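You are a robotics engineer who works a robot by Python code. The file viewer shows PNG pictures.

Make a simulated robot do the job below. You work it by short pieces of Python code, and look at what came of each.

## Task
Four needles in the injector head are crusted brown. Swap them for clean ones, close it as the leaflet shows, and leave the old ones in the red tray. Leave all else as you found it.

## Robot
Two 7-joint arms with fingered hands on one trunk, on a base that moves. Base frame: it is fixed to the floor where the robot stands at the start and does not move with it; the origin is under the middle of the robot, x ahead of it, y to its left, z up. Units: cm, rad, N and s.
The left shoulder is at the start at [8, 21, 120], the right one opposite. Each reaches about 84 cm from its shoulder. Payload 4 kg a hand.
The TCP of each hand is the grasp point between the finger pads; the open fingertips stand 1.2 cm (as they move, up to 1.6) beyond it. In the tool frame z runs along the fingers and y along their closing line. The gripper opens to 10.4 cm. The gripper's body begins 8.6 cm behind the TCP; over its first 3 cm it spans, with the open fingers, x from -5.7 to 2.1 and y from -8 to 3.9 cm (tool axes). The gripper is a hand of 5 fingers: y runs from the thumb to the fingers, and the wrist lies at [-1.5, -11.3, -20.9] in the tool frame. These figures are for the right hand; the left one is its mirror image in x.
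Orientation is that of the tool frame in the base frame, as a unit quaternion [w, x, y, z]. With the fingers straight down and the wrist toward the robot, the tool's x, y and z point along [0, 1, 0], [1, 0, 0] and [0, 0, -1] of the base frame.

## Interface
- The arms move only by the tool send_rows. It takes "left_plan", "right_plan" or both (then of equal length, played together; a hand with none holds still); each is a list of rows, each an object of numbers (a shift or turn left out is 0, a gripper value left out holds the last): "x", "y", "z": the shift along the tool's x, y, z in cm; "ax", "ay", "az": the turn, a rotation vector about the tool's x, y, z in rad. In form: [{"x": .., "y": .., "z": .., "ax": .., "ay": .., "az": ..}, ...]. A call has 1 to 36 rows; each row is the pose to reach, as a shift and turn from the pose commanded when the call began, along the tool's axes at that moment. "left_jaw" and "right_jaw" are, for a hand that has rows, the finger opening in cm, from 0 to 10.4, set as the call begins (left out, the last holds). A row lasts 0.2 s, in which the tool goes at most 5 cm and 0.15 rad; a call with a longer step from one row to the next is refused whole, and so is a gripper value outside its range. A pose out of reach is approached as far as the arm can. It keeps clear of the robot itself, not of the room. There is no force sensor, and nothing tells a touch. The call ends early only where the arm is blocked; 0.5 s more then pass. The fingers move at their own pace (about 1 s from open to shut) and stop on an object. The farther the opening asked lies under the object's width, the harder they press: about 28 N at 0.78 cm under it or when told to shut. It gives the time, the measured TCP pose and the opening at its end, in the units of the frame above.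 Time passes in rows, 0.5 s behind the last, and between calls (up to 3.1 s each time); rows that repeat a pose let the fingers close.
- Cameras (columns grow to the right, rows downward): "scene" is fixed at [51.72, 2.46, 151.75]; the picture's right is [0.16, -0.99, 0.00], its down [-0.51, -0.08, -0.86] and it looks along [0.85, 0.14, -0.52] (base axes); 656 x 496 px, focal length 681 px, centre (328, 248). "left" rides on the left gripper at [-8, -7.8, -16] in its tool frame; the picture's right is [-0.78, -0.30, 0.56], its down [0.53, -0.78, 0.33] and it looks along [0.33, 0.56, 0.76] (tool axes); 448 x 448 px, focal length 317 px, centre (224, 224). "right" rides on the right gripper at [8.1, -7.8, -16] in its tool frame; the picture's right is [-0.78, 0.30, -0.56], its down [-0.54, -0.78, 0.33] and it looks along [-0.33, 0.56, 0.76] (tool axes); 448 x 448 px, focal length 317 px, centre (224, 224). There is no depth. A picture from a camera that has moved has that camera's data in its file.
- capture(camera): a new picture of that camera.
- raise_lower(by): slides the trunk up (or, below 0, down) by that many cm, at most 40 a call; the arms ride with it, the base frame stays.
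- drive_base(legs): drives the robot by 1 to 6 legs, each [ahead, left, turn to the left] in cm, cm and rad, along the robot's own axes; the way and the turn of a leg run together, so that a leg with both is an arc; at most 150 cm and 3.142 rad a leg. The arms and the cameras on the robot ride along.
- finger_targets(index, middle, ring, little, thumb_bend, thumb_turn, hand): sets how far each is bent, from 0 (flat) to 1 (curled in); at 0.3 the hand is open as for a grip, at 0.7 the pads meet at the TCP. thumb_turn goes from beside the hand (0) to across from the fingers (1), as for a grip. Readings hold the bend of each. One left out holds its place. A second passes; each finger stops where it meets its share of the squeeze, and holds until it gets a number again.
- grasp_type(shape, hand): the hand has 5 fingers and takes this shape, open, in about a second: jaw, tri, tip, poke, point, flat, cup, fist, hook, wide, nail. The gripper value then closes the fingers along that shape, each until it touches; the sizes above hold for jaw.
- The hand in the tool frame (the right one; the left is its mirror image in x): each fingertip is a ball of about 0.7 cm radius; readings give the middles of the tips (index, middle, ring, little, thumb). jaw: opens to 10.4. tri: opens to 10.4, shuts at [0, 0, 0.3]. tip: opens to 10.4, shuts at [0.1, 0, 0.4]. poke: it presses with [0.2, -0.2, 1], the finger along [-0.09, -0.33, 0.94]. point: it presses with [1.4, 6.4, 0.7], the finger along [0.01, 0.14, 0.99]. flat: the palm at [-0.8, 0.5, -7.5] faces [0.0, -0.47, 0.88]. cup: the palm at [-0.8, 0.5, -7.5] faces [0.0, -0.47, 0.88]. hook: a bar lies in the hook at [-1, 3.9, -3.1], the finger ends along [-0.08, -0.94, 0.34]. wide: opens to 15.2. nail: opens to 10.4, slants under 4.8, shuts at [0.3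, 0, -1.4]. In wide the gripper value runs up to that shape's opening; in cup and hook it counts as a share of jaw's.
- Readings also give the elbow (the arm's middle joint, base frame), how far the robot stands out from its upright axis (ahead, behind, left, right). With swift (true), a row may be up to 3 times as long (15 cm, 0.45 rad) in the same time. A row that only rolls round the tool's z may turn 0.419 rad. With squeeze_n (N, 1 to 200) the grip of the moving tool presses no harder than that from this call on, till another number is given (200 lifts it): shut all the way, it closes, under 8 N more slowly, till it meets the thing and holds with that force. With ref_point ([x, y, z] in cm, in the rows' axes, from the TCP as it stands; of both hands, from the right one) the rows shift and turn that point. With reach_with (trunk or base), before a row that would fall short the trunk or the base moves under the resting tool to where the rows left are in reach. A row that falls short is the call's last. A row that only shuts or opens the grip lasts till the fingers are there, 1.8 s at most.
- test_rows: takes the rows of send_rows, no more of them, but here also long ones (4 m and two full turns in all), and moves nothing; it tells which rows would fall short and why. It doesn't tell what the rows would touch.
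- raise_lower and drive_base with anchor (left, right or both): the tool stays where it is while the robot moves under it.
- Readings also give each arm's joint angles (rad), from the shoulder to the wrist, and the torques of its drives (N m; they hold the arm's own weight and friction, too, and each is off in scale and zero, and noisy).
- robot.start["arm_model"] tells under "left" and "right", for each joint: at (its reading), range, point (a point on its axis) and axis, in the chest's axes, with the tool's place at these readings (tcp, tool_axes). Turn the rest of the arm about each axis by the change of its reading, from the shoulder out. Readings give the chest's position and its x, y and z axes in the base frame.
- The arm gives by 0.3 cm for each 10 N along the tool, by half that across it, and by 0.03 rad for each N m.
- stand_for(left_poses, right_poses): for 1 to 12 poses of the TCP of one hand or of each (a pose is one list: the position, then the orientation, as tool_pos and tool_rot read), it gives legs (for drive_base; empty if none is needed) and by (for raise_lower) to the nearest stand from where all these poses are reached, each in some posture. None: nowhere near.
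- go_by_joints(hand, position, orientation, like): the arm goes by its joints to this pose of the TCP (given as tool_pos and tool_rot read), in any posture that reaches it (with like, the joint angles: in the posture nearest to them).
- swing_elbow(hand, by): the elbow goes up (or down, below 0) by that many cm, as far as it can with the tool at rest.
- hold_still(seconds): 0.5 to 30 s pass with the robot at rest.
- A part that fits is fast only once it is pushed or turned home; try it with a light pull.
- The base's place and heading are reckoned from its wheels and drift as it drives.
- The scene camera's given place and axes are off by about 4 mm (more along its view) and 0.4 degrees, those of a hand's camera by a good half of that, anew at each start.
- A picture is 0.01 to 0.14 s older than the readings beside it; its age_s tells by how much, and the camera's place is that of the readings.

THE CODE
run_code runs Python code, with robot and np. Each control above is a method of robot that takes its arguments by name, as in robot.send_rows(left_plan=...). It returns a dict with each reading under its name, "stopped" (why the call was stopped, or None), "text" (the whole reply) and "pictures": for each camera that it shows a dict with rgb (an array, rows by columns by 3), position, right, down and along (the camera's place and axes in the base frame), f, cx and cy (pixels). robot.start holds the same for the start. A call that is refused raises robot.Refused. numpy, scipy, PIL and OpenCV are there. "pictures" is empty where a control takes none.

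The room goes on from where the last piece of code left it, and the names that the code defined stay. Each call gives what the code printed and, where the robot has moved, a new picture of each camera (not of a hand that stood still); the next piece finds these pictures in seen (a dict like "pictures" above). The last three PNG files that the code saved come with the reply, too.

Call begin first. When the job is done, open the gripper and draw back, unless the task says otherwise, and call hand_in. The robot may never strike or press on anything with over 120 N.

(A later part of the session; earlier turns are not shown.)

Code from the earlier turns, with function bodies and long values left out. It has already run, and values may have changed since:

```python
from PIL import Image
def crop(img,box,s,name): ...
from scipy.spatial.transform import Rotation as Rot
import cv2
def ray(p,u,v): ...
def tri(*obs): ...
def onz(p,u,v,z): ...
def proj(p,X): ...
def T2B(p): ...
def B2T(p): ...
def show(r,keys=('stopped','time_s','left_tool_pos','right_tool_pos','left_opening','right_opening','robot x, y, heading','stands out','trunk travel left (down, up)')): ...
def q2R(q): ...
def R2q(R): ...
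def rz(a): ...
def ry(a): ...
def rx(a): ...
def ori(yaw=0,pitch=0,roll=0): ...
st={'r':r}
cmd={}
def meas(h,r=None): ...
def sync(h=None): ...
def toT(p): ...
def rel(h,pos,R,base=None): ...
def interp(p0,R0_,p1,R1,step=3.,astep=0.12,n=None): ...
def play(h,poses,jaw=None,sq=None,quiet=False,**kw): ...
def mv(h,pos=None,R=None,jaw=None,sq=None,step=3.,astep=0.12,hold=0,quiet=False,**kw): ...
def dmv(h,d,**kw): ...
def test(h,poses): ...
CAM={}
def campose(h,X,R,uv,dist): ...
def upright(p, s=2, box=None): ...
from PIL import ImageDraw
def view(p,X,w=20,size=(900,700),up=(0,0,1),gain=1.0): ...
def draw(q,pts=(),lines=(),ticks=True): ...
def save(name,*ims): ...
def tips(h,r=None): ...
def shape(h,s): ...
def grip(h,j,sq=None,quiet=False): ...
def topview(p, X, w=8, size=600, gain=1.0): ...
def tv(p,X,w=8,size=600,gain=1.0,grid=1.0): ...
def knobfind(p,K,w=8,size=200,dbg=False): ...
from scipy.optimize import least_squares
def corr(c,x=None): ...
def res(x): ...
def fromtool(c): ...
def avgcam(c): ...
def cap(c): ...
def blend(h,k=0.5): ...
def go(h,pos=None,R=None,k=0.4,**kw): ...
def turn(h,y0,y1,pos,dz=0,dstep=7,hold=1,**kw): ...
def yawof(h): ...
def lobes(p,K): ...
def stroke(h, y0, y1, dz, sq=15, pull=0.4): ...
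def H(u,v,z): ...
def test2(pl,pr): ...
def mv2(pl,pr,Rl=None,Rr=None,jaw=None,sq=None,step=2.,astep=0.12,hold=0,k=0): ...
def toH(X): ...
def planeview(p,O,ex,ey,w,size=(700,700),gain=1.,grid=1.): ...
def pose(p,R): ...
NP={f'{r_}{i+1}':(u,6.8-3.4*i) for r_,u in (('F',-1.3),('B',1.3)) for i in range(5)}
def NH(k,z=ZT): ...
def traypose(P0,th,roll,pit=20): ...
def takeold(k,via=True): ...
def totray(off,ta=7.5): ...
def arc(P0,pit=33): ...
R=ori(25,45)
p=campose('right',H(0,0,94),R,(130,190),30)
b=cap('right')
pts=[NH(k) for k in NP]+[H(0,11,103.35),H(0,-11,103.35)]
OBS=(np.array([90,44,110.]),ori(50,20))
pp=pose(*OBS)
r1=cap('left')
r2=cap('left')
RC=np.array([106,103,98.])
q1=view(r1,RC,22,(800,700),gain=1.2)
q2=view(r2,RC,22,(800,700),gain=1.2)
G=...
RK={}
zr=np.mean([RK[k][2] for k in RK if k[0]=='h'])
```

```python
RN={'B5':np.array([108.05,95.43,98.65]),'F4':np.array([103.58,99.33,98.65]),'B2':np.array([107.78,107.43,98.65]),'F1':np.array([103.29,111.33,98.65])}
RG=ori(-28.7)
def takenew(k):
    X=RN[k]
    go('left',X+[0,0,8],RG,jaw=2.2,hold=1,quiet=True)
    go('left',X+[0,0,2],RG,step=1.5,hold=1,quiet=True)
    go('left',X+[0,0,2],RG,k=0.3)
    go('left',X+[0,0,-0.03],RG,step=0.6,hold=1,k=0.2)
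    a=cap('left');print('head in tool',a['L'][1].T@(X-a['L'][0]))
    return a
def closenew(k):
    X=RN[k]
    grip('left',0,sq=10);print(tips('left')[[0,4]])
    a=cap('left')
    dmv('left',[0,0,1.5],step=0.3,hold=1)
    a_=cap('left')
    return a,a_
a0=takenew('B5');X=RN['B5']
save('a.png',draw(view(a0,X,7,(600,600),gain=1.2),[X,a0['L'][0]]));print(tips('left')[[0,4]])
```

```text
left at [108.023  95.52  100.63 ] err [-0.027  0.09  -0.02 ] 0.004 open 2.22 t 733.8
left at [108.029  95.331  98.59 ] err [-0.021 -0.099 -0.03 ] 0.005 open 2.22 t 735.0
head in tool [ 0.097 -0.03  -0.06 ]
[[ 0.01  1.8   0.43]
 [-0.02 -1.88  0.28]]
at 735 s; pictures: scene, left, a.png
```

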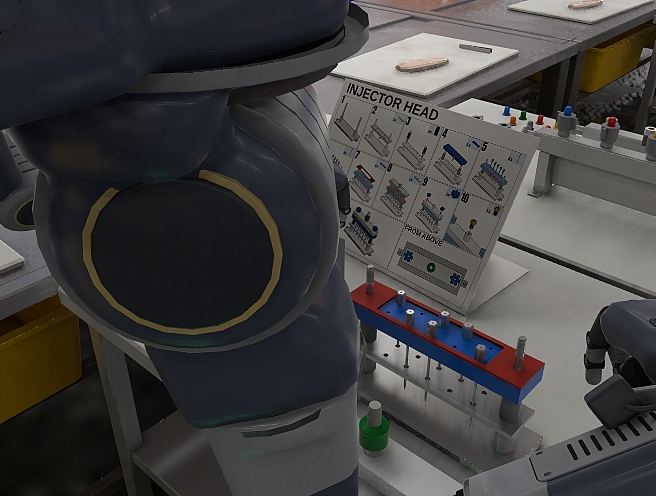

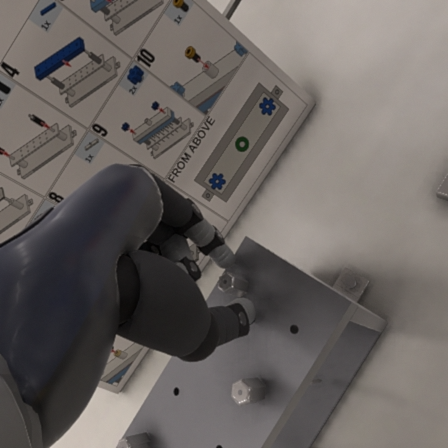

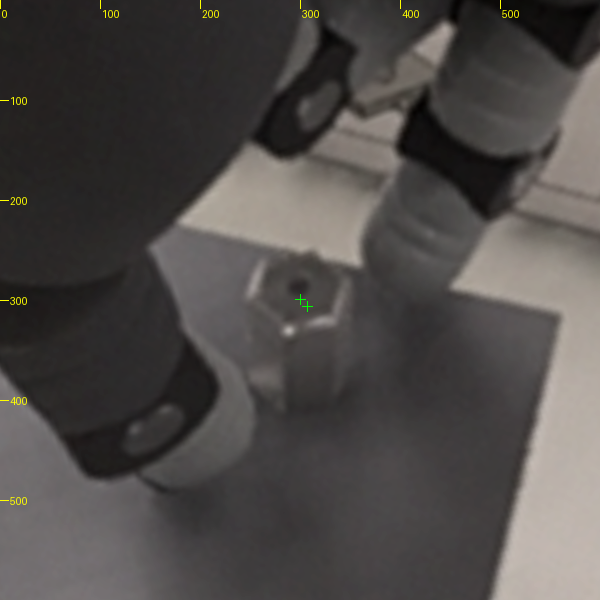

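```python
def circ(D,q,X,r,col=(0,255,255)):
    u,v=proj(q,X);rr=r*q['f']/((np.array(X)-q['position'])@q['along']);D.ellipse([u-rr,v-rr,u+rr,v+rr],outline=col)
def toolest(c):
    # tool pose that goes with the averaged camera pose
    raw=c['raw'];Rc=np.c_[raw['right'],raw['down'],raw['along']];R=Rc@CAM[c['cam']][1].T
    return raw['position']-R@CAM[c['cam']][0],R
q=view(a0,X+[-1.5,2,0],14,(1100,1100),gain=1.3);p,R=toolest(a0);print(p,a0['L'][0])
im=draw(q,[X,p,RK['hF5'],RK['hB4'],RN['F4']]);D=ImageDraw.Draw(im)
circ(D,q,p+R@np.array([0.01,1.8,0.42]),0.68);circ(D,q,p+R@np.array([0,-1.9,0.3]),0.85);im.save('a.png')
```

```text
[108.029  95.353  98.618] [108.029  95.331  98.59 ]
at 735 s; pictures: a.png
```

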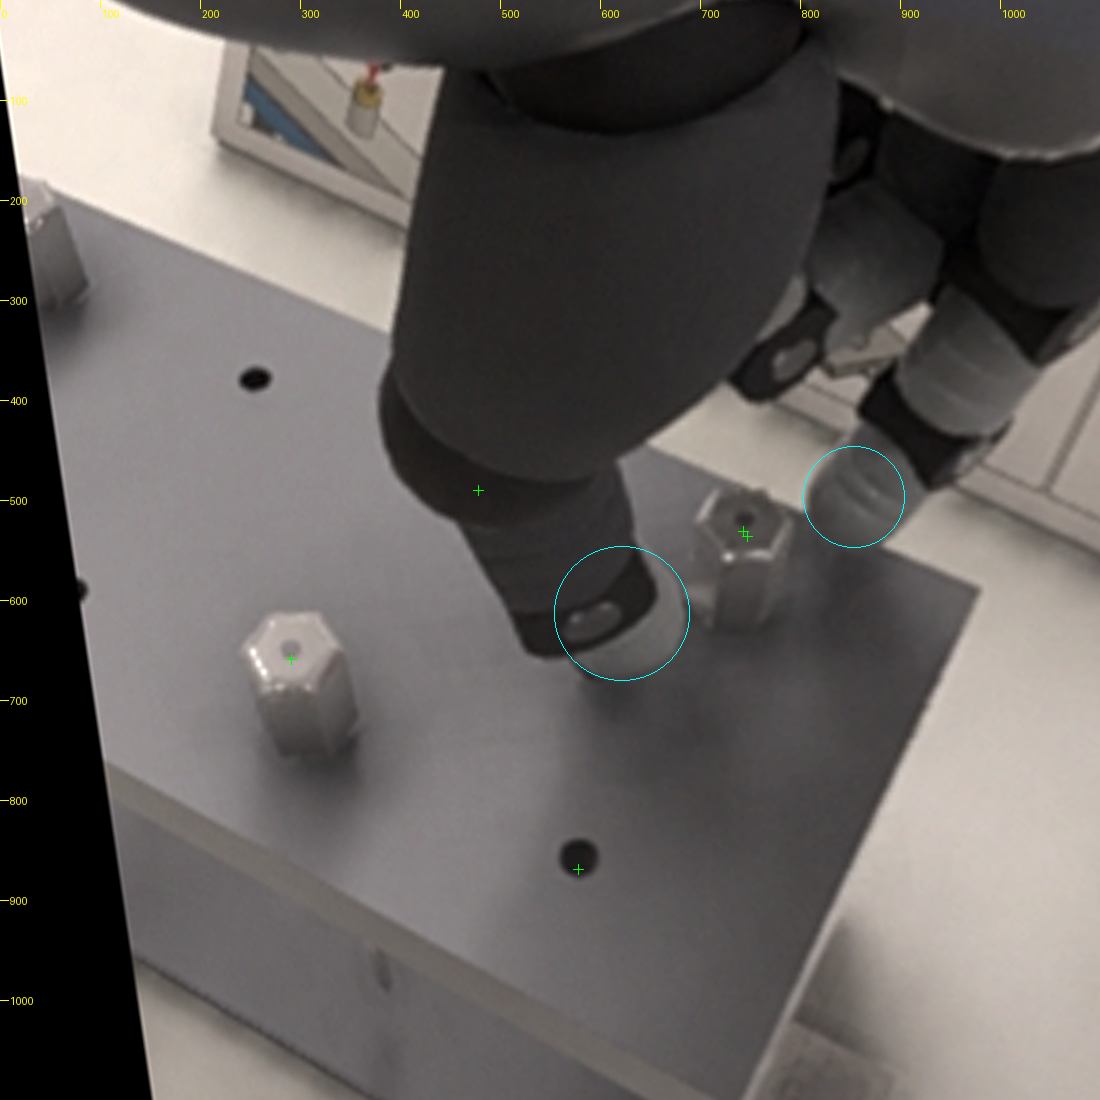

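```python
Xh=onz(q,745,518,98.68);d=Xh-p;d[2]=0;print(d,R.T@d)
dmv('left',d,hold=1)
a0=cap('left');a1_,a2_=closenew('B5')
save('a.png',*[draw(view(c,X,7,(500,500),gain=1.3),[toolest(c)[0]]) for c in (a0,a1_,a2_)])
```

```text
[0.2   0.148 0.   ] [0.226 0.104 0.001]
left at [108.4    95.461  98.45 ] err [ 0.154 -0.097 -0.164] 0.004 open 2.22 t 735.5
left at [108.389  95.442  98.46 ] err [ 0.143 -0.117 -0.154] 0.004 open 0.91 t 736.6
[[-0.12  0.86  0.42]
 [-0.05 -1.33  0.29]]
left at [108.27   95.494  99.87 ] err [ 0.023 -0.065 -0.244] 0.004 open 1.09 t 738.3
at 738 s; pictures: scene, left, a.png
```

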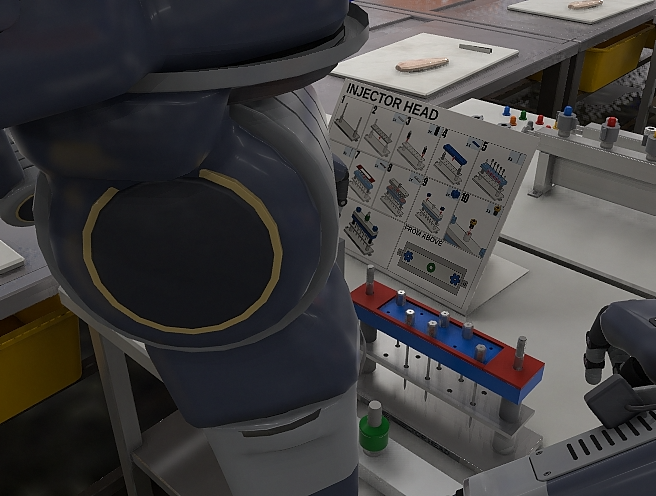

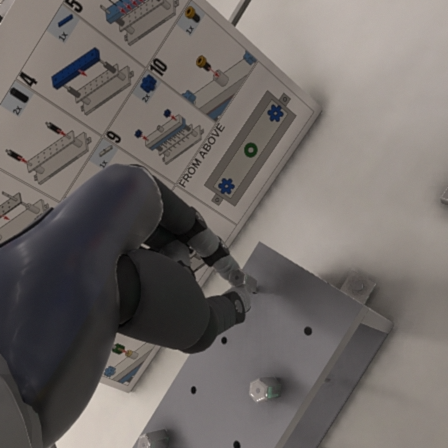

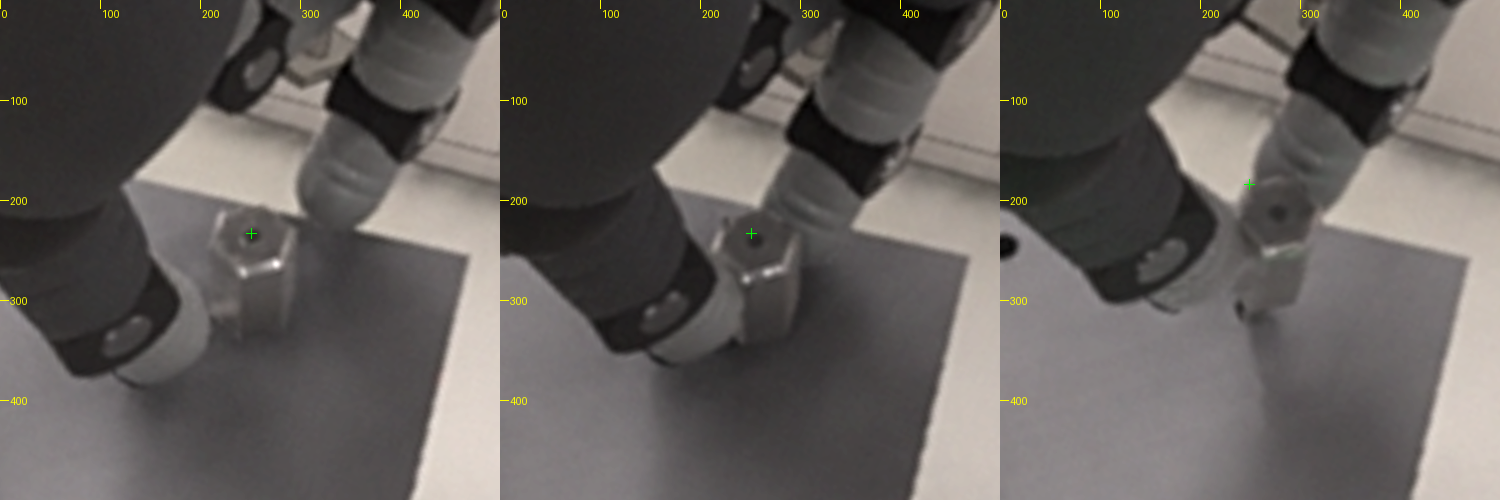

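```python
print(tips('left')[[0,4]],st['r']['left_bend'])
dmv('left',[0,0,-0.9],step=0.3,hold=1)
c1=cap('left')
grip('left',2.2)
c2=cap('left')
save('a.png',*[draw(view(c,X,7,(500,500),gain=1.3),[toolest(c)[0]]) for c in (a2_,c1,c2)])
```

```text
[[-0.15  0.93  0.27]
 [ 0.   -1.19  0.15]] [0.69, 0.99, 1.0, 1.0, 0.65, 1.0]
left at [108.155  95.682  99.29 ] err [-0.091  0.123  0.076] 0.004 open 0.86 t 739.8
left at [108.256  95.496  99.12 ] err [ 0.01  -0.062 -0.094] 0.004 open 2.27 t 741.3
at 741 s; pictures: scene, left, a.png
```

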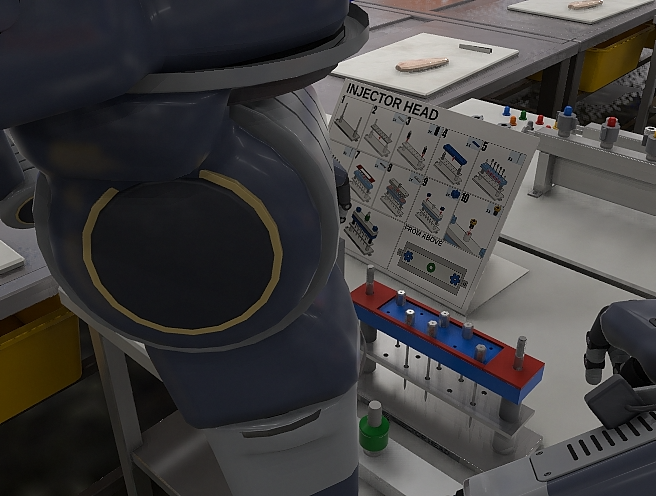

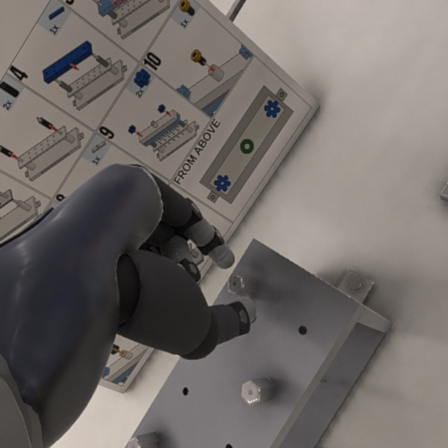

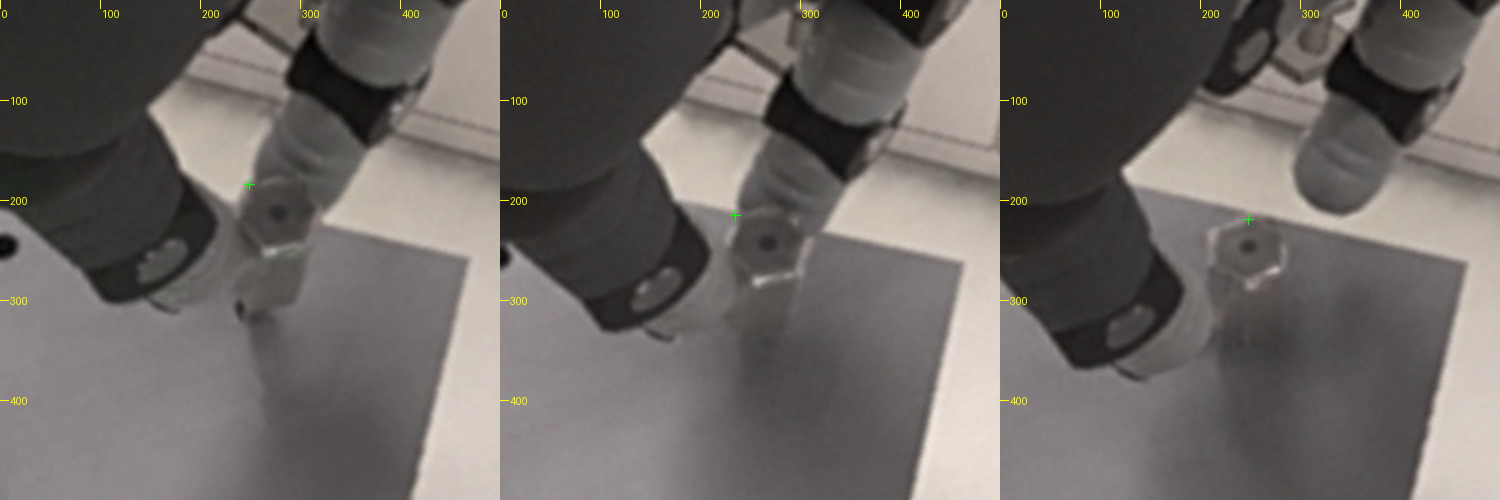

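```python
rv=[r1,r2,a0,c2]
dmv('left',[0,0,7],step=1.5,quiet=True)
for pos,R in [([108,104,107],ori(0)),([103,103,106],ori(25)),([112,103,107],ori(-45)),([106,104,106],ori(-90)),([100,102,104],ori(-30,20))]:
    go('left',pos,R,hold=2,quiet=True);rv.append(cap('left'))
def blob(p,X,w=1.6,size=80,rmax=0.45):
    uv=proj(p,X)
    if not(6<uv[0]<442 and 6<uv[1]<442): return None
    g=topview(p,X,w,size).astype(float);g=g.max(2);s=size/w;Y,X_=np.mgrid[:size,:size]
    gs=cv2.GaussianBlur(g,(0,0),5);m=np.hypot(X_-size/2,Y-size/2)/s<rmax
    y,x=np.unravel_index(np.where(m,gs,1e9).argmin(),g.shape)
    for it in range(4):
        rr=np.hypot(X_-x,Y-y)/s;ring=g[(rr>0.38)&(rr<0.5)];bg=np.median(ring);core=np.median(g[rr<0.12])
        if bg-core<15: return None
        wt=np.clip((bg-g)/(bg-core)*1.4-0.2,0,1)*(rr<0.4);x=(wt*X_).sum()/wt.sum();y=(wt*Y).sum()/wt.sum()
    rad=np.sqrt(wt.sum()/np.pi)/s
    if not(0.17<rad<0.31) or ring.std()>0.3*(bg-core): return None
    return np.array(X,float)+[w/2-y/s,w/2-x/s,0]
def rack(x,i,j): 
    a=np.radians(x[3]);return np.array([x[0],x[1],x[2]])+i*2.2*np.array([np.cos(a),np.sin(a),0])+(2-j)*4*np.array([-np.sin(a),np.cos(a),0])
x0=np.array([105.68,103.38,96.9,1.3]);ob=[]
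for n,c in enumerate(rv):
    o=[]
    for i,j in [(-1,1),(-1,2),(-1,4),(1,0),(1,2),(1,3)]:
        Xh=blob(c,rack(x0,i,j))
        if Xh is not None: ob.append((n,i,j,proj(c,Xh)));o.append((Xh-rack(x0,i,j))[:2])
    print(n,c['position'],len(o),np.mean(o,0) if o else None,np.std(o,0) if o else None)
s=least_squares(lambda x:np.concatenate([proj(rv[n],rack(x,i,j))-uv for n,i,j,uv in ob]),x0,loss='soft_l1');print(s.x,np.std(s.fun));RX=s.x
```

```text
0 [ 91.294 102.963 124.166] 5 [-0.038  0.009] [0.005 0.003]
1 [ 90.111 117.401 123.898] 4 [-0.012  0.007] [0.005 0.01 ]
2 [ 97.675  92.182 114.503] 2 [0.2   0.037] [0.005 0.004]
3 [ 97.508  92.153 115.098] 2 [0.045 0.021] [0.008 0.006]
4 [100.107  96.01  122.931] 5 [ 0.056 -0.042] [0.007 0.007]
5 [ 99.412  92.416 121.877] 4 [-0.01  0.08] [0.013 0.017]
6 [100.694 102.964 123.005] 6 [0.006 0.022] [0.02  0.026]
7 [ 98.085 111.938 121.947] 6 [0.076 0.038] [0.012 0.004]
8 [ 84.944 101.377 116.348] 5 [0.255 0.008] [0.022 0.041]
[105.702 103.394  96.975   1.287] 0.7252878055425677
at 753 s; pictures: scene, left
```

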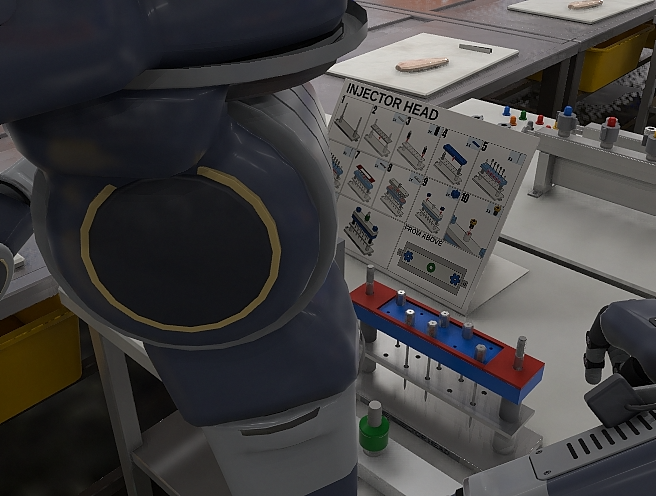

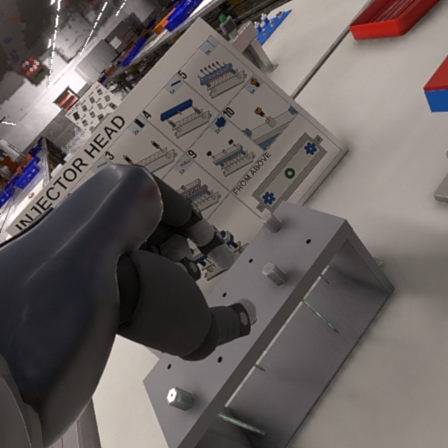

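```python
RN={k:rack(RX,i,j)+[0,0,1.8] for k,(i,j) in {'B5':(1,4),'F4':(-1,3),'B2':(1,1),'F1':(-1,0)}.items()};print(RN)
def bore(p,X,rmax=0.4,w=1.8,size=90):
    g=topview(p,X,w,size).astype(float).mean(2);s=size/w;Y,X_=np.mgrid[:size,:size]
    yy,xx=np.mgrid[-20:21,-20:21];rr=np.hypot(xx,yy)/s;k1=(rr<0.11);k2=(rr>0.2)&(rr<0.36)
    m2=cv2.filter2D(g,-1,k2/k2.sum());sd=np.sqrt(np.maximum(cv2.filter2D(g*g,-1,k2/k2.sum())-m2**2,0))
    sc=m2-cv2.filter2D(g,-1,k1/k1.sum())-1.0*sd
    y,x=np.unravel_index(np.where(np.hypot(X_-size/2,Y-size/2)/s<rmax,sc,-1e9).argmax(),g.shape)
    return np.array(X,float)+[w/2-y/s,w/2-x/s,0],sc[y,x]
def headintool(c,X):
    Xh,sc=bore(c,X);p,R=toolest(c);return R.T@(Xh-p),Xh,sc
def centre(k,n=3,tgt=np.array([-0.03,-0.05])):
    X=RN[k]
    for it in range(n):
        c=cap('left');t,Xh,sc=headintool(c,X);print(' head in tool',t,'world off',Xh-X,round(sc,1))
        e=t[:2]-tgt
        if abs(e[0])<0.07 and abs(e[1])<0.12 or it==n-1: break
        dmv('left',cmd['left'][1]@np.r_[e*0.8,0],hold=1,quiet=True)
    return c,Xh
def takenew(k):
    X=RN[k]
    go('left',X+[0,0,8],RG,jaw=2.2,hold=1,quiet=True)
    go('left',X+[0,0,2],RG,step=1.5,hold=1,quiet=True)
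    go('left',X+[0,0,2],RG,k=0.3,quiet=True)
    go('left',X+[0,0,-0.1],RG,step=0.6,hold=1,k=0.2)
    return centre(k,4)
c0,Xh=takenew('B5');X=RN['B5']
grip('left',0.3,sq=6);print(tips('left')[[0,4]])
c1=cap('left');print(headintool(c1,X))
r=robot.hold_still(seconds=2);st['r']=r
c2=cap('left');print(headintool(c2,X))
save('a.png',*[draw(view(c,X,7,(500,500),gain=1.3),[toolest(c)[0],Xh]) for c in (c0,c1,c2)])
```

```text
{'B5': array([108.081,  95.446,  98.775]), 'F4': array([103.592,  99.346,  98.775]), 'B2': array([107.811, 107.443,  98.775]), 'F1': array([103.323, 111.343,  98.775])}
left at [108.233  95.53   98.66 ] err [ 0.152  0.084 -0.015] 0.002 open 2.33 t 757.4
 head in tool [-0.024 -0.101 -0.076] world off [-0.04  0.06  0.  ] 20.3
left at [108.206  95.535  98.71 ] err [0.094 0.072 0.038] 0.005 open 0.63 t 758.9
[[-0.1   1.23  0.49]
 [ 0.05 -0.99  0.26]]
(array([-0.061,  0.165, -0.025]), array([108.261,  95.326,  98.775]), np.float64(15.89886105667184))
(array([-0.07 ,  0.101, -0.025]), array([108.161,  95.346,  98.775]), np.float64(10.935603540805062))
at 761 s; pictures: scene, left, a.png
```

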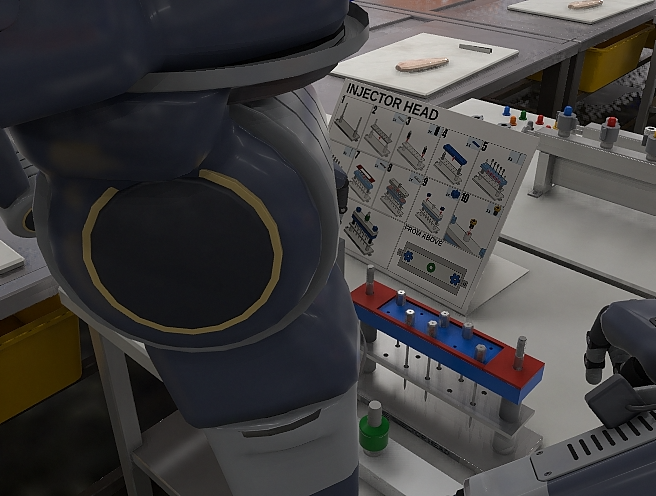

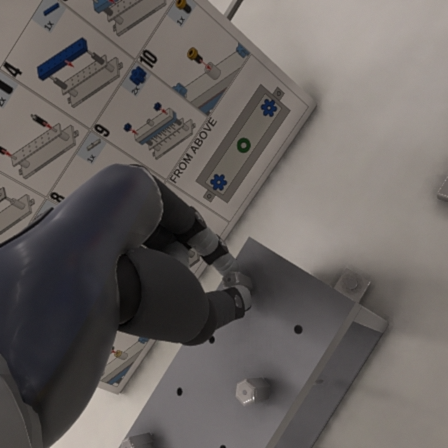

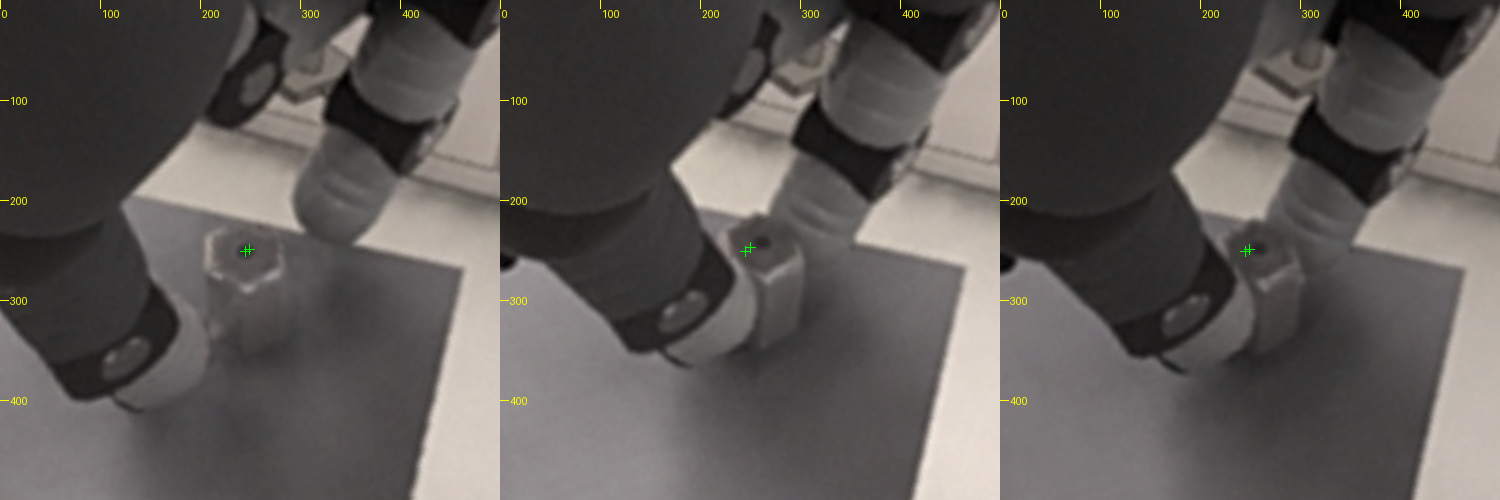

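```python
RG=ori(-28.7,4)
p0,R0_=cmd['left'];piv=np.array([0,0,0.38])
mv('left',p0+R0_@piv-RG@piv+RG@np.array([0,-0.1,0]),RG,astep=0.02,hold=1)
cs=[cap('left')]
for dz in (0.5,1.0):
    dmv('left',[0,0,dz],step=0.25,hold=1);cs.append(cap('left'));print(tips('left')[[0,4]])
for c in cs: print(headintool(c,toolest(c)[0]+[0,0,0.05]))
save('a.png',*[draw(view(c,X,7,(500,500),gain=1.3),[toolest(c)[0]]) for c in cs])
```

```text
left at [108.017  95.528  98.76 ] err [0.016 0.005 0.096] 0.001 open 0.54 t 762.2
left at [108.09  95.42  99.  ] err [ 0.089 -0.103 -0.164] 0.004 open 0.53 t 762.8
[[-0.1   1.14  0.45]
 [-0.03 -1.11  0.3 ]]
left at [107.881  95.641 100.17 ] err [-0.12   0.118  0.006] 0.004 open 0.53 t 763.9
[[-0.1   1.14  0.45]
 [-0.03 -1.11  0.3 ]]
(array([-0.059,  0.104, -0.043]), array([108.017,  95.416,  98.86 ]), np.float64(11.290245638218881))
(array([-0.096,  0.078, -0.044]), array([108.084,  95.35 ,  99.138]), np.float64(11.638816762200861))
(array([-0.096,  0.078, -0.045]), array([107.932,  95.488, 100.319]), np.float64(13.24522782557539))
at 764 s; pictures: scene, left, a.png
```

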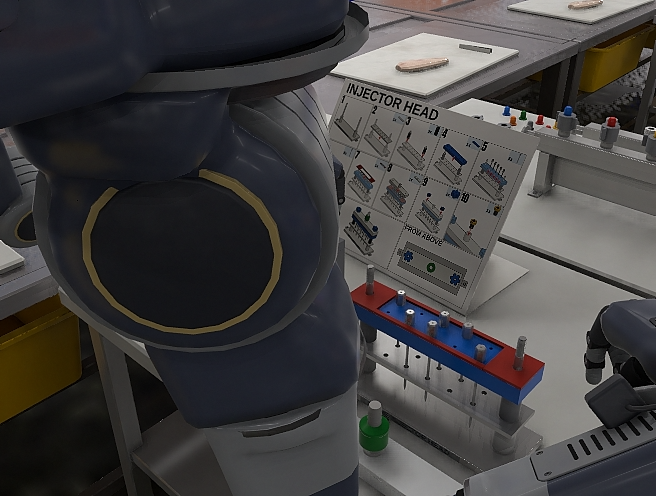

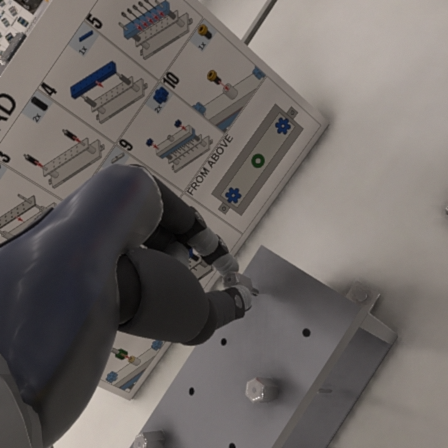

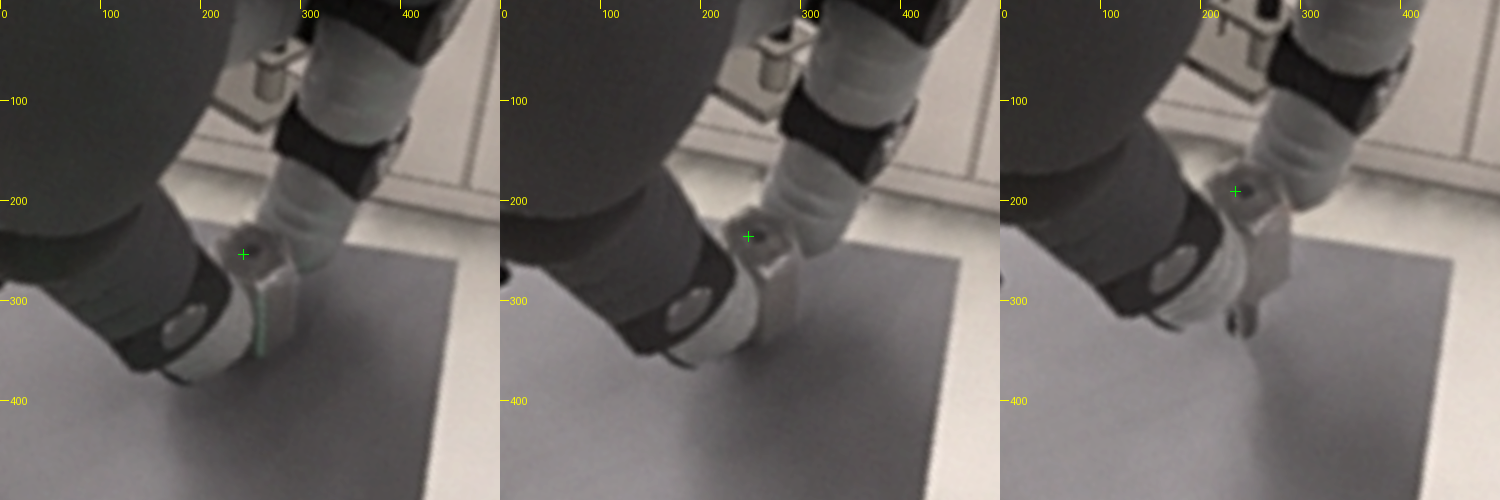

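```python
dmv('left',[0.06,-0.05,5],step=0.5,hold=0);dmv('left',[0,0,6],step=0.7,hold=1)
c3=cap('left');print(headintool(c3,toolest(c3)[0]+[0,0,0.05]))
dmv('left',[0,0,7],step=1.5);blend('left',0.3)
IG=ori(-48,4)
go('left',NH('B5',118),IG,step=2,astep=0.06,hold=1,k=0.3)
go('left',NH('B5',114),IG,step=1,hold=1,k=0.3)
a=cap('left');b=cap('right');X=NH('B5',98.65)
save('a.png',draw(view(a,X+[0,0,4],10,(700,900),gain=1.2),[X]),draw(view(b,X+[0,0,7],14,(600,900),gain=1.4),[X]))
```

```text
left at [108.143  95.432 105.2  ] err [ 0.082 -0.041  0.036] 0.005 open 0.53 t 766.6
left at [108.095  95.412 111.29 ] err [ 0.035 -0.061  0.126] 0.005 open 0.97 t 768.7
(array([-0.087,  0.096, -0.043]), array([108.116,  95.326, 111.31 ]), np.float64(13.191180722532598))
left at [108.062  95.462 118.1  ] err [ 0.001 -0.011 -0.064] 0.005 open 0.66 t 770.1
left at [100.92   60.314 118.05 ] err [ 0.024 -0.103  0.05 ] 0.003 open 0.71 t 775.1
left at [101.039  60.407 114.1  ] err [ 0.143 -0.01   0.1  ] 0.004 open 0.86 t 776.5
at 777 s; pictures: scene, left, a.png
```

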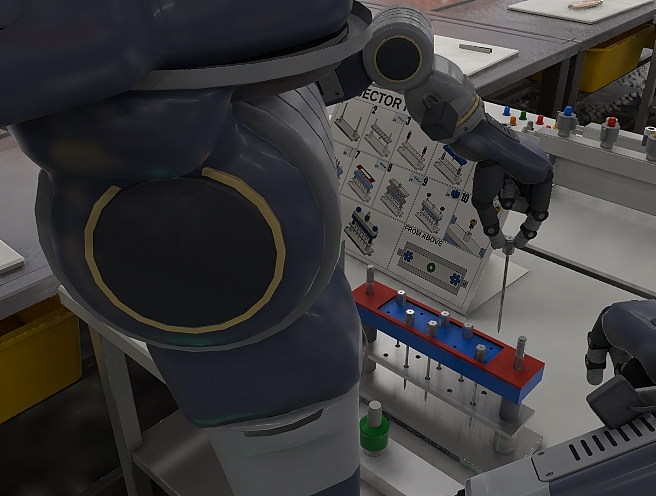

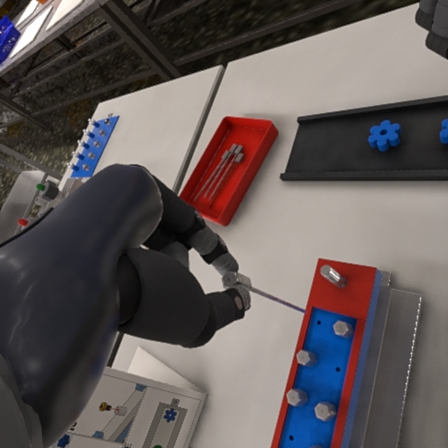

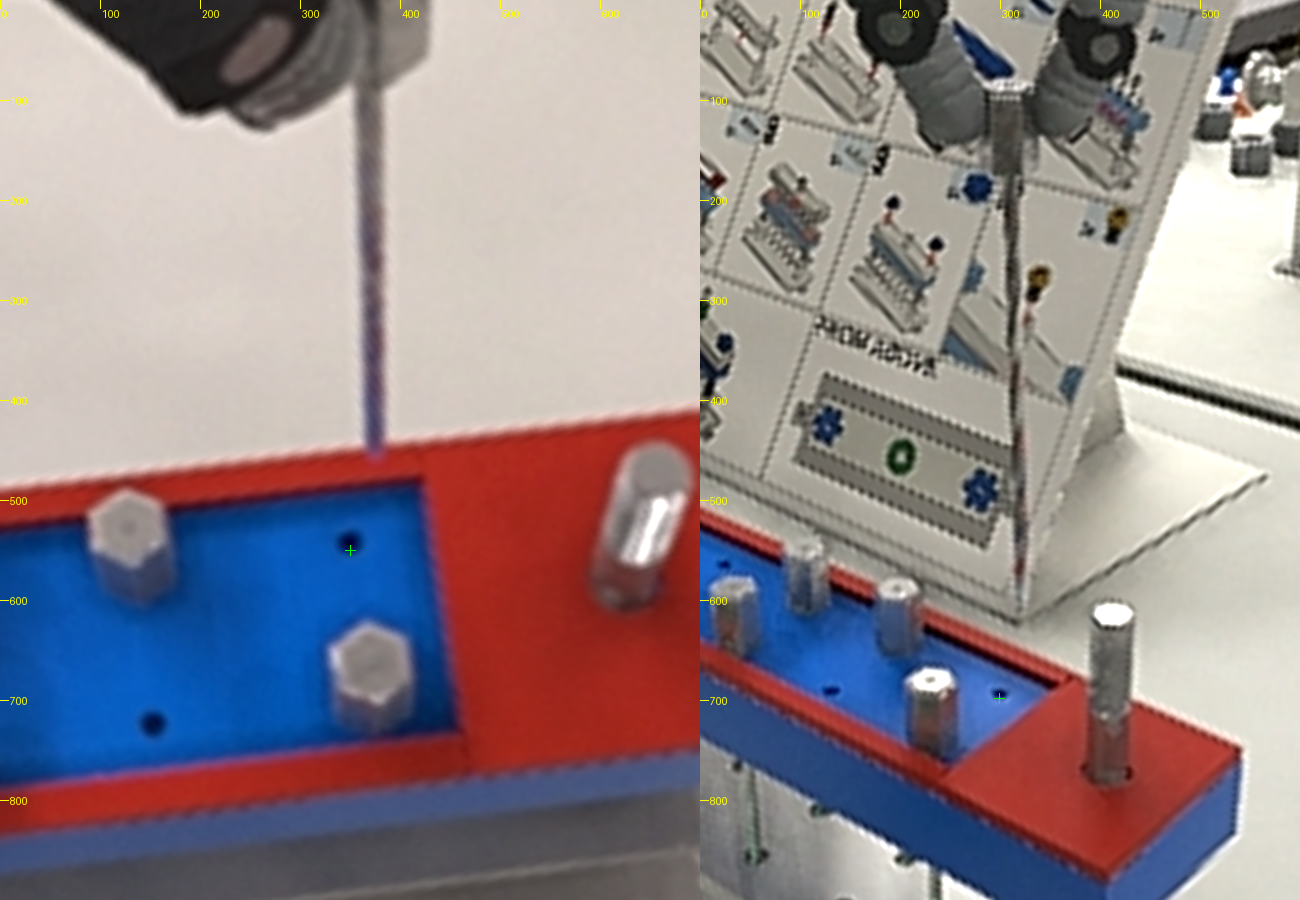

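```python
qa=view(a,X+[0,0,4],10,(700,900));qb=view(b,X+[0,0,7],14,(600,900))
hole,e1=tri((qa,349,542),(qb,300,693));tip,e2=tri((qa,375,463),(qb,320,612))
t,Xh,sc=headintool(a,toolest(a)[0]+[0,0,0.05]);top,e3=tri((a,*proj(a,Xh)),(qb,308,88))
print('hole',hole,e1,'tip',tip,e2,'top',top,e3,'len',np.linalg.norm(top-tip),'lean',tip-top)
print(onz(qa,349,542,98.72),onz(qb,300,693,98.72),onz(qa,375,463,top[2]-12.95),onz(qb,320,612,top[2]-12.95))
p,R=toolest(a);print('tip in tool',R.T@(tip-p),'top',R.T@(top-p))
```

```text
hole [100.967  60.44   98.772] [0.03, 0.03] tip [101.239  60.021 101.221] [0.04, 0.04] top [101.029  60.278 114.137] [0.03, 0.03] len 12.920238326421545 lean [  0.21   -0.257 -12.916]
[101.014  60.421  98.72 ] [100.99   60.496  98.72 ] [101.286  59.998 101.187] [101.239  60.063 101.187]
tip in tool [-0.04  -0.43  12.927] top [-0.045  0.104  0.018]
at 777 s; pictures: none, as the robot has not moved
```

```python
def upR(R,tipT,topT):
    n=R@(tipT-topT);n/=np.linalg.norm(n);ax=np.cross(n,[0,0,-1.]);return Rot.from_rotvec(ax).as_matrix()@R
tipT=R.T@(tip-p);topT=R.T@(top-p)
IR=upR(IG,tipT,topT);ZB=98.72
HB=np.array([101.0,60.44,ZB])
go('left',HB+[0,0,1.2]-IR@tipT,IR,step=0.7,astep=0.02,hold=1,k=0.3)
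def look(HB,name='a.png',w=4):
    a=cap('left');b=cap('right');p,R=toolest(a);tp=p+R@tipT
    Xh=blob(a,HB);Xb=blob(b,HB)
    print('tip(own)',tp,'hole own',Xh,'hole right',Xb,'tip-hole',None if Xh is None else tp-Xh)
    qa=view(a,HB+[0,0,0.5],w,(600,600),gain=1.3);qb=view(b,HB+[0,0,0.5],w,(600,600),gain=1.4)
    save(name,draw(qa,[tp,[tp[0],tp[1],ZB]]),draw(qb,[tp,[tp[0],tp[1],ZB]]))
    return a,b,tp,Xh,qa,qb
a,b,tp,Xh,qa,qb=look(HB)
```

```text
left at [101.018  60.598 112.82 ] err [ 0.055  0.05  -0.033] 0.004 open 0.87 t 777.3
tip(own) [100.986  60.426  99.93 ] hole own [100.93  60.47  98.72] hole right [100.998  60.495  98.72 ] tip-hole [ 0.055 -0.044  1.21 ]
at 777 s; pictures: scene, left, a.png
```

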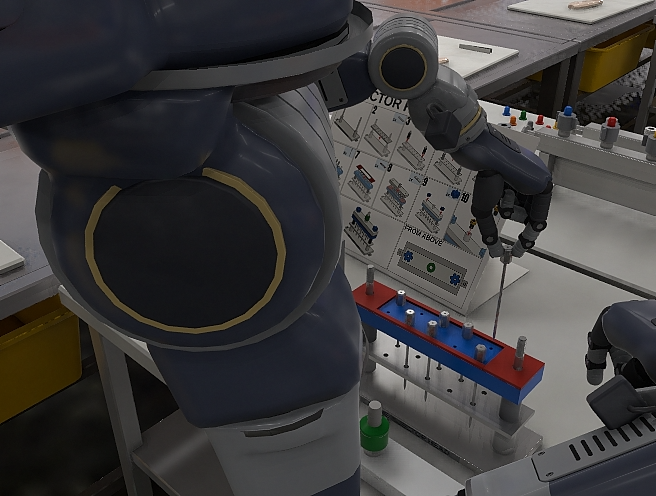

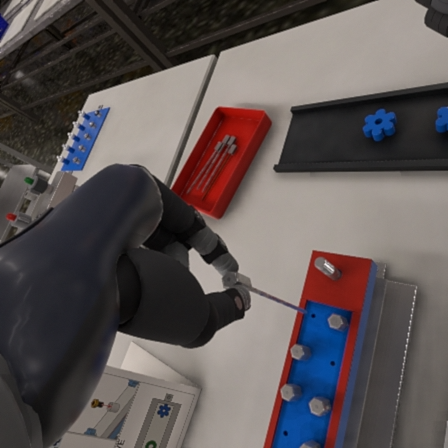

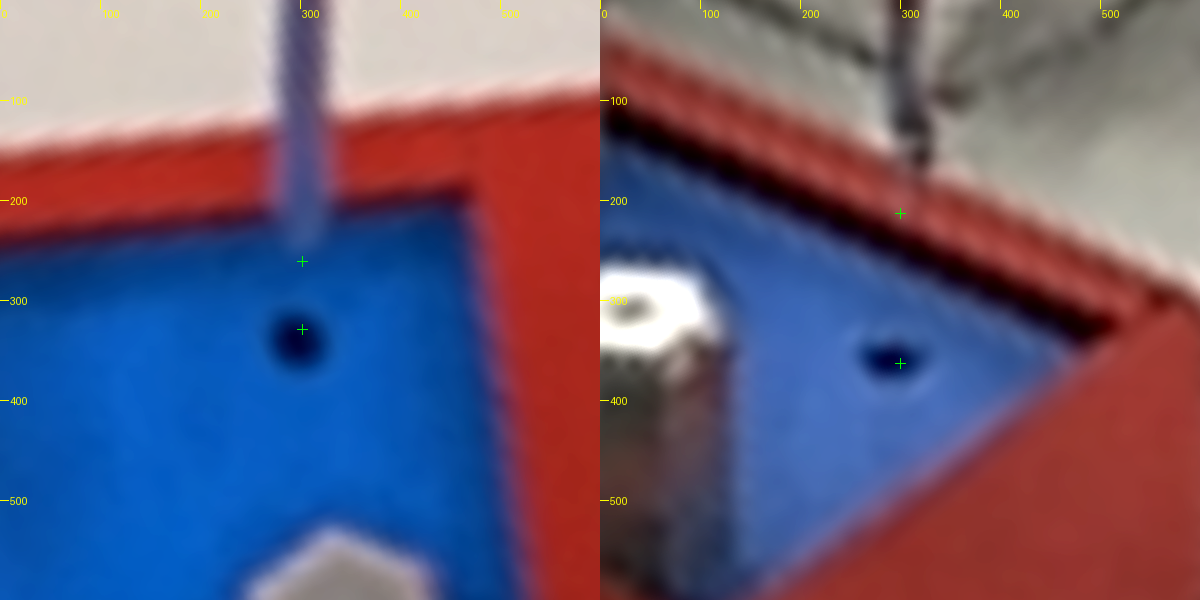

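```python
dmv('left',[-0.14,0.05,-0.9],step=0.3,hold=1)
a,b,tp,Xh,qa,qb=look(HB)
```

```text
left at [100.827  60.613 111.9  ] err [-0.013  0.    -0.043] 0.003 open 0.87 t 778.4
tip(own) [100.829  60.494  99.02 ] hole own [101.02   60.405  98.72 ] hole right [101.004  60.498  98.72 ] tip-hole [-0.191  0.09   0.3  ]
at 778 s; pictures: scene, left, a.png
```

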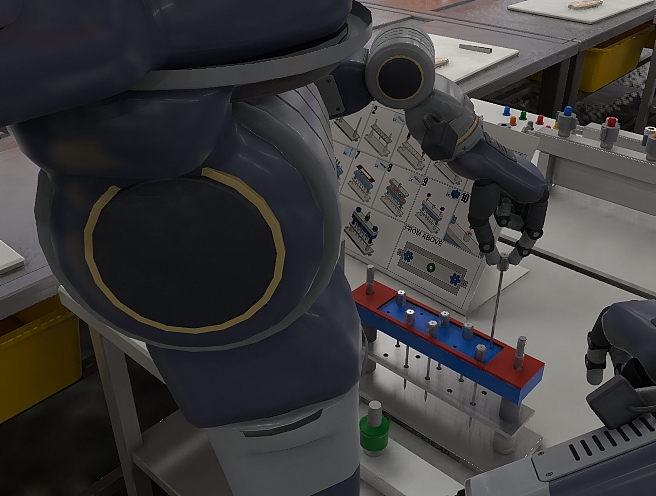

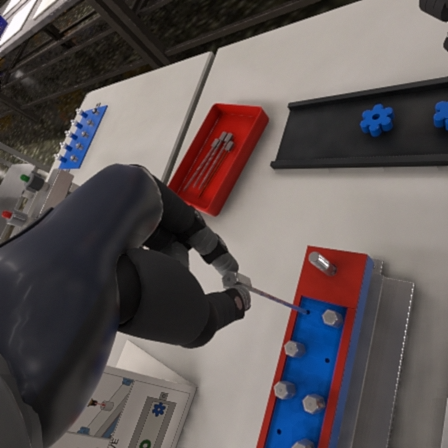

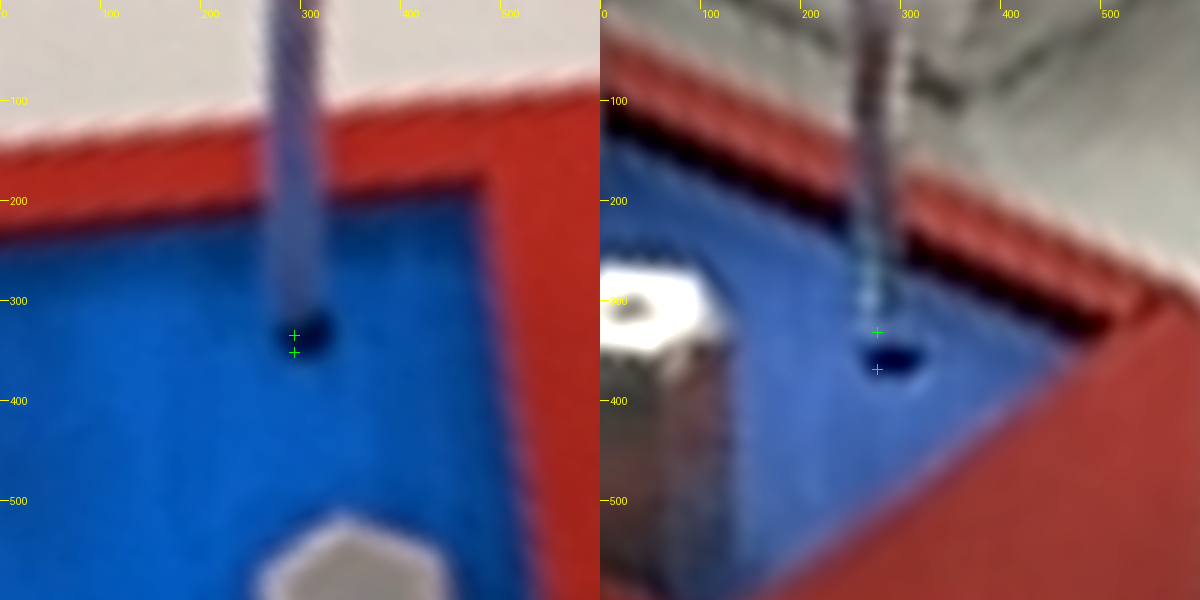

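```python
dmv('left',[0.07,-0.05,-0.15],hold=1,quiet=True)
dmv('left',[0,0,-0.75],step=0.15,hold=1)
a,b,tp,Xh,qa,qb=look(HB,w=5)
```

```text
left at [100.891  60.572 111.1  ] err [-0.019  0.009  0.057] 0.004 open 0.87 t 780.3
tip(own) [100.899  60.388  98.126] hole own None hole right None tip-hole None
at 780 s; pictures: scene, left, a.png
```

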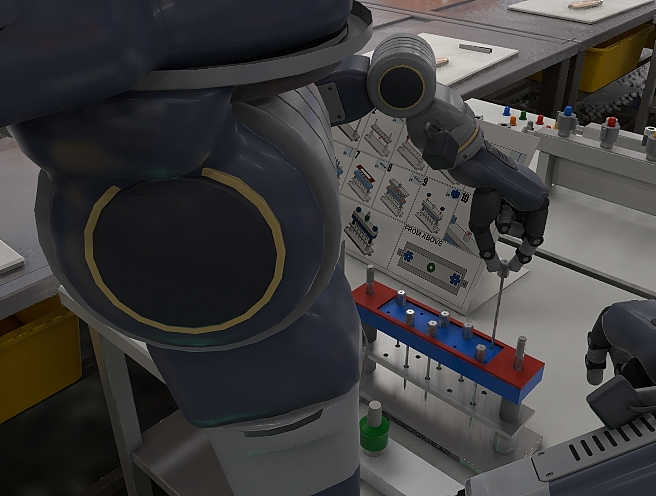

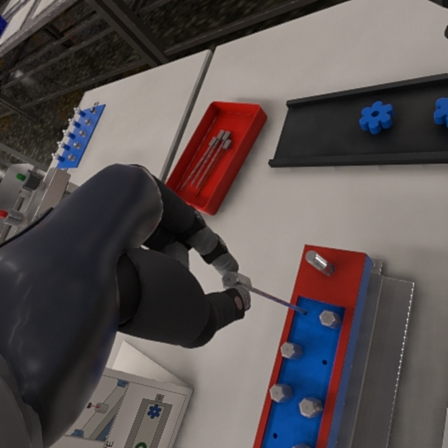

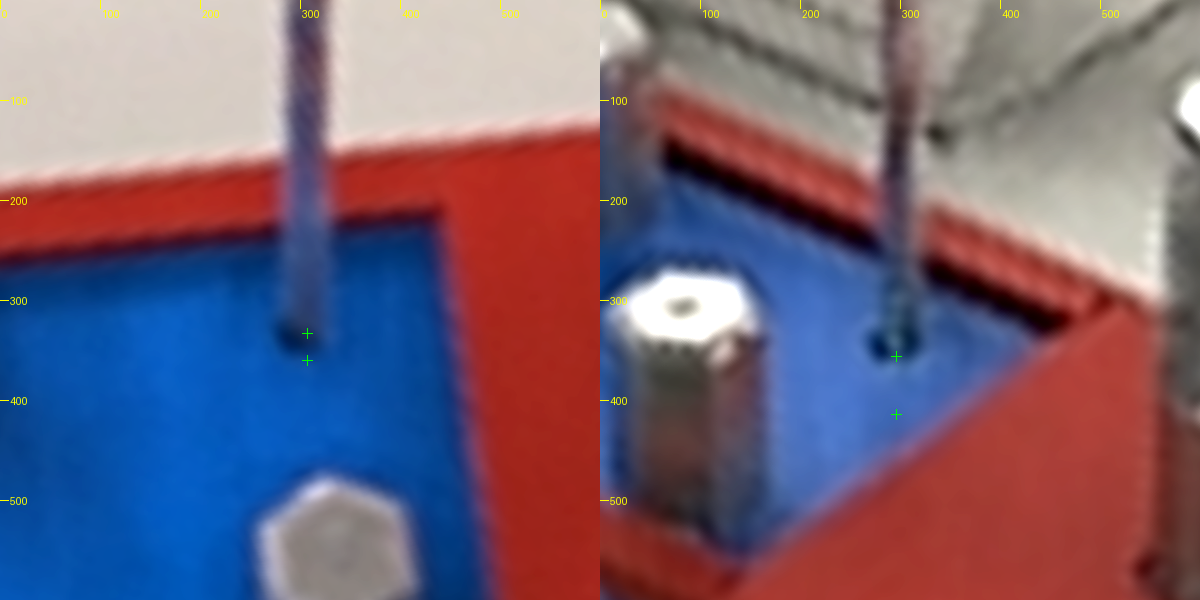

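```python
def feed(dz,step=0.3):
    dmv('left',[0,0,-dz],step=step,hold=1);a=cap('left');print('  head in tool',headintool(a,toolest(a)[0]+[0,0,0.05])[::2]);return a
dmv('left',[0.03,0,0],quiet=True)
a=feed(2.5);a=feed(3.5)
b=cap('right');S=cap('scene');XS=np.array([HB[0],HB[1],91.55])
save('a.png',draw(view(b,XS+[0,0,2],10,(600,700),gain=1.5),[XS]),Image.fromarray(S['rgb']).crop((440,320,530,425)).resize((600,700),Image.LANCZOS))
```

```text
left at [100.996  60.523 108.49 ] err [ 0.056 -0.04  -0.053] 0.004 open 0.87 t 782.8
  head in tool (array([-0.079,  0.12 , -0.045]), np.float64(13.252064131214425))
left at [101.01   60.592 104.95 ] err [ 0.07   0.029 -0.093] 0.004 open 0.87 t 785.5
  head in tool (array([-0.065,  0.105, -0.046]), np.float64(11.424753150544497))
at 786 s; pictures: scene, left, a.png
```

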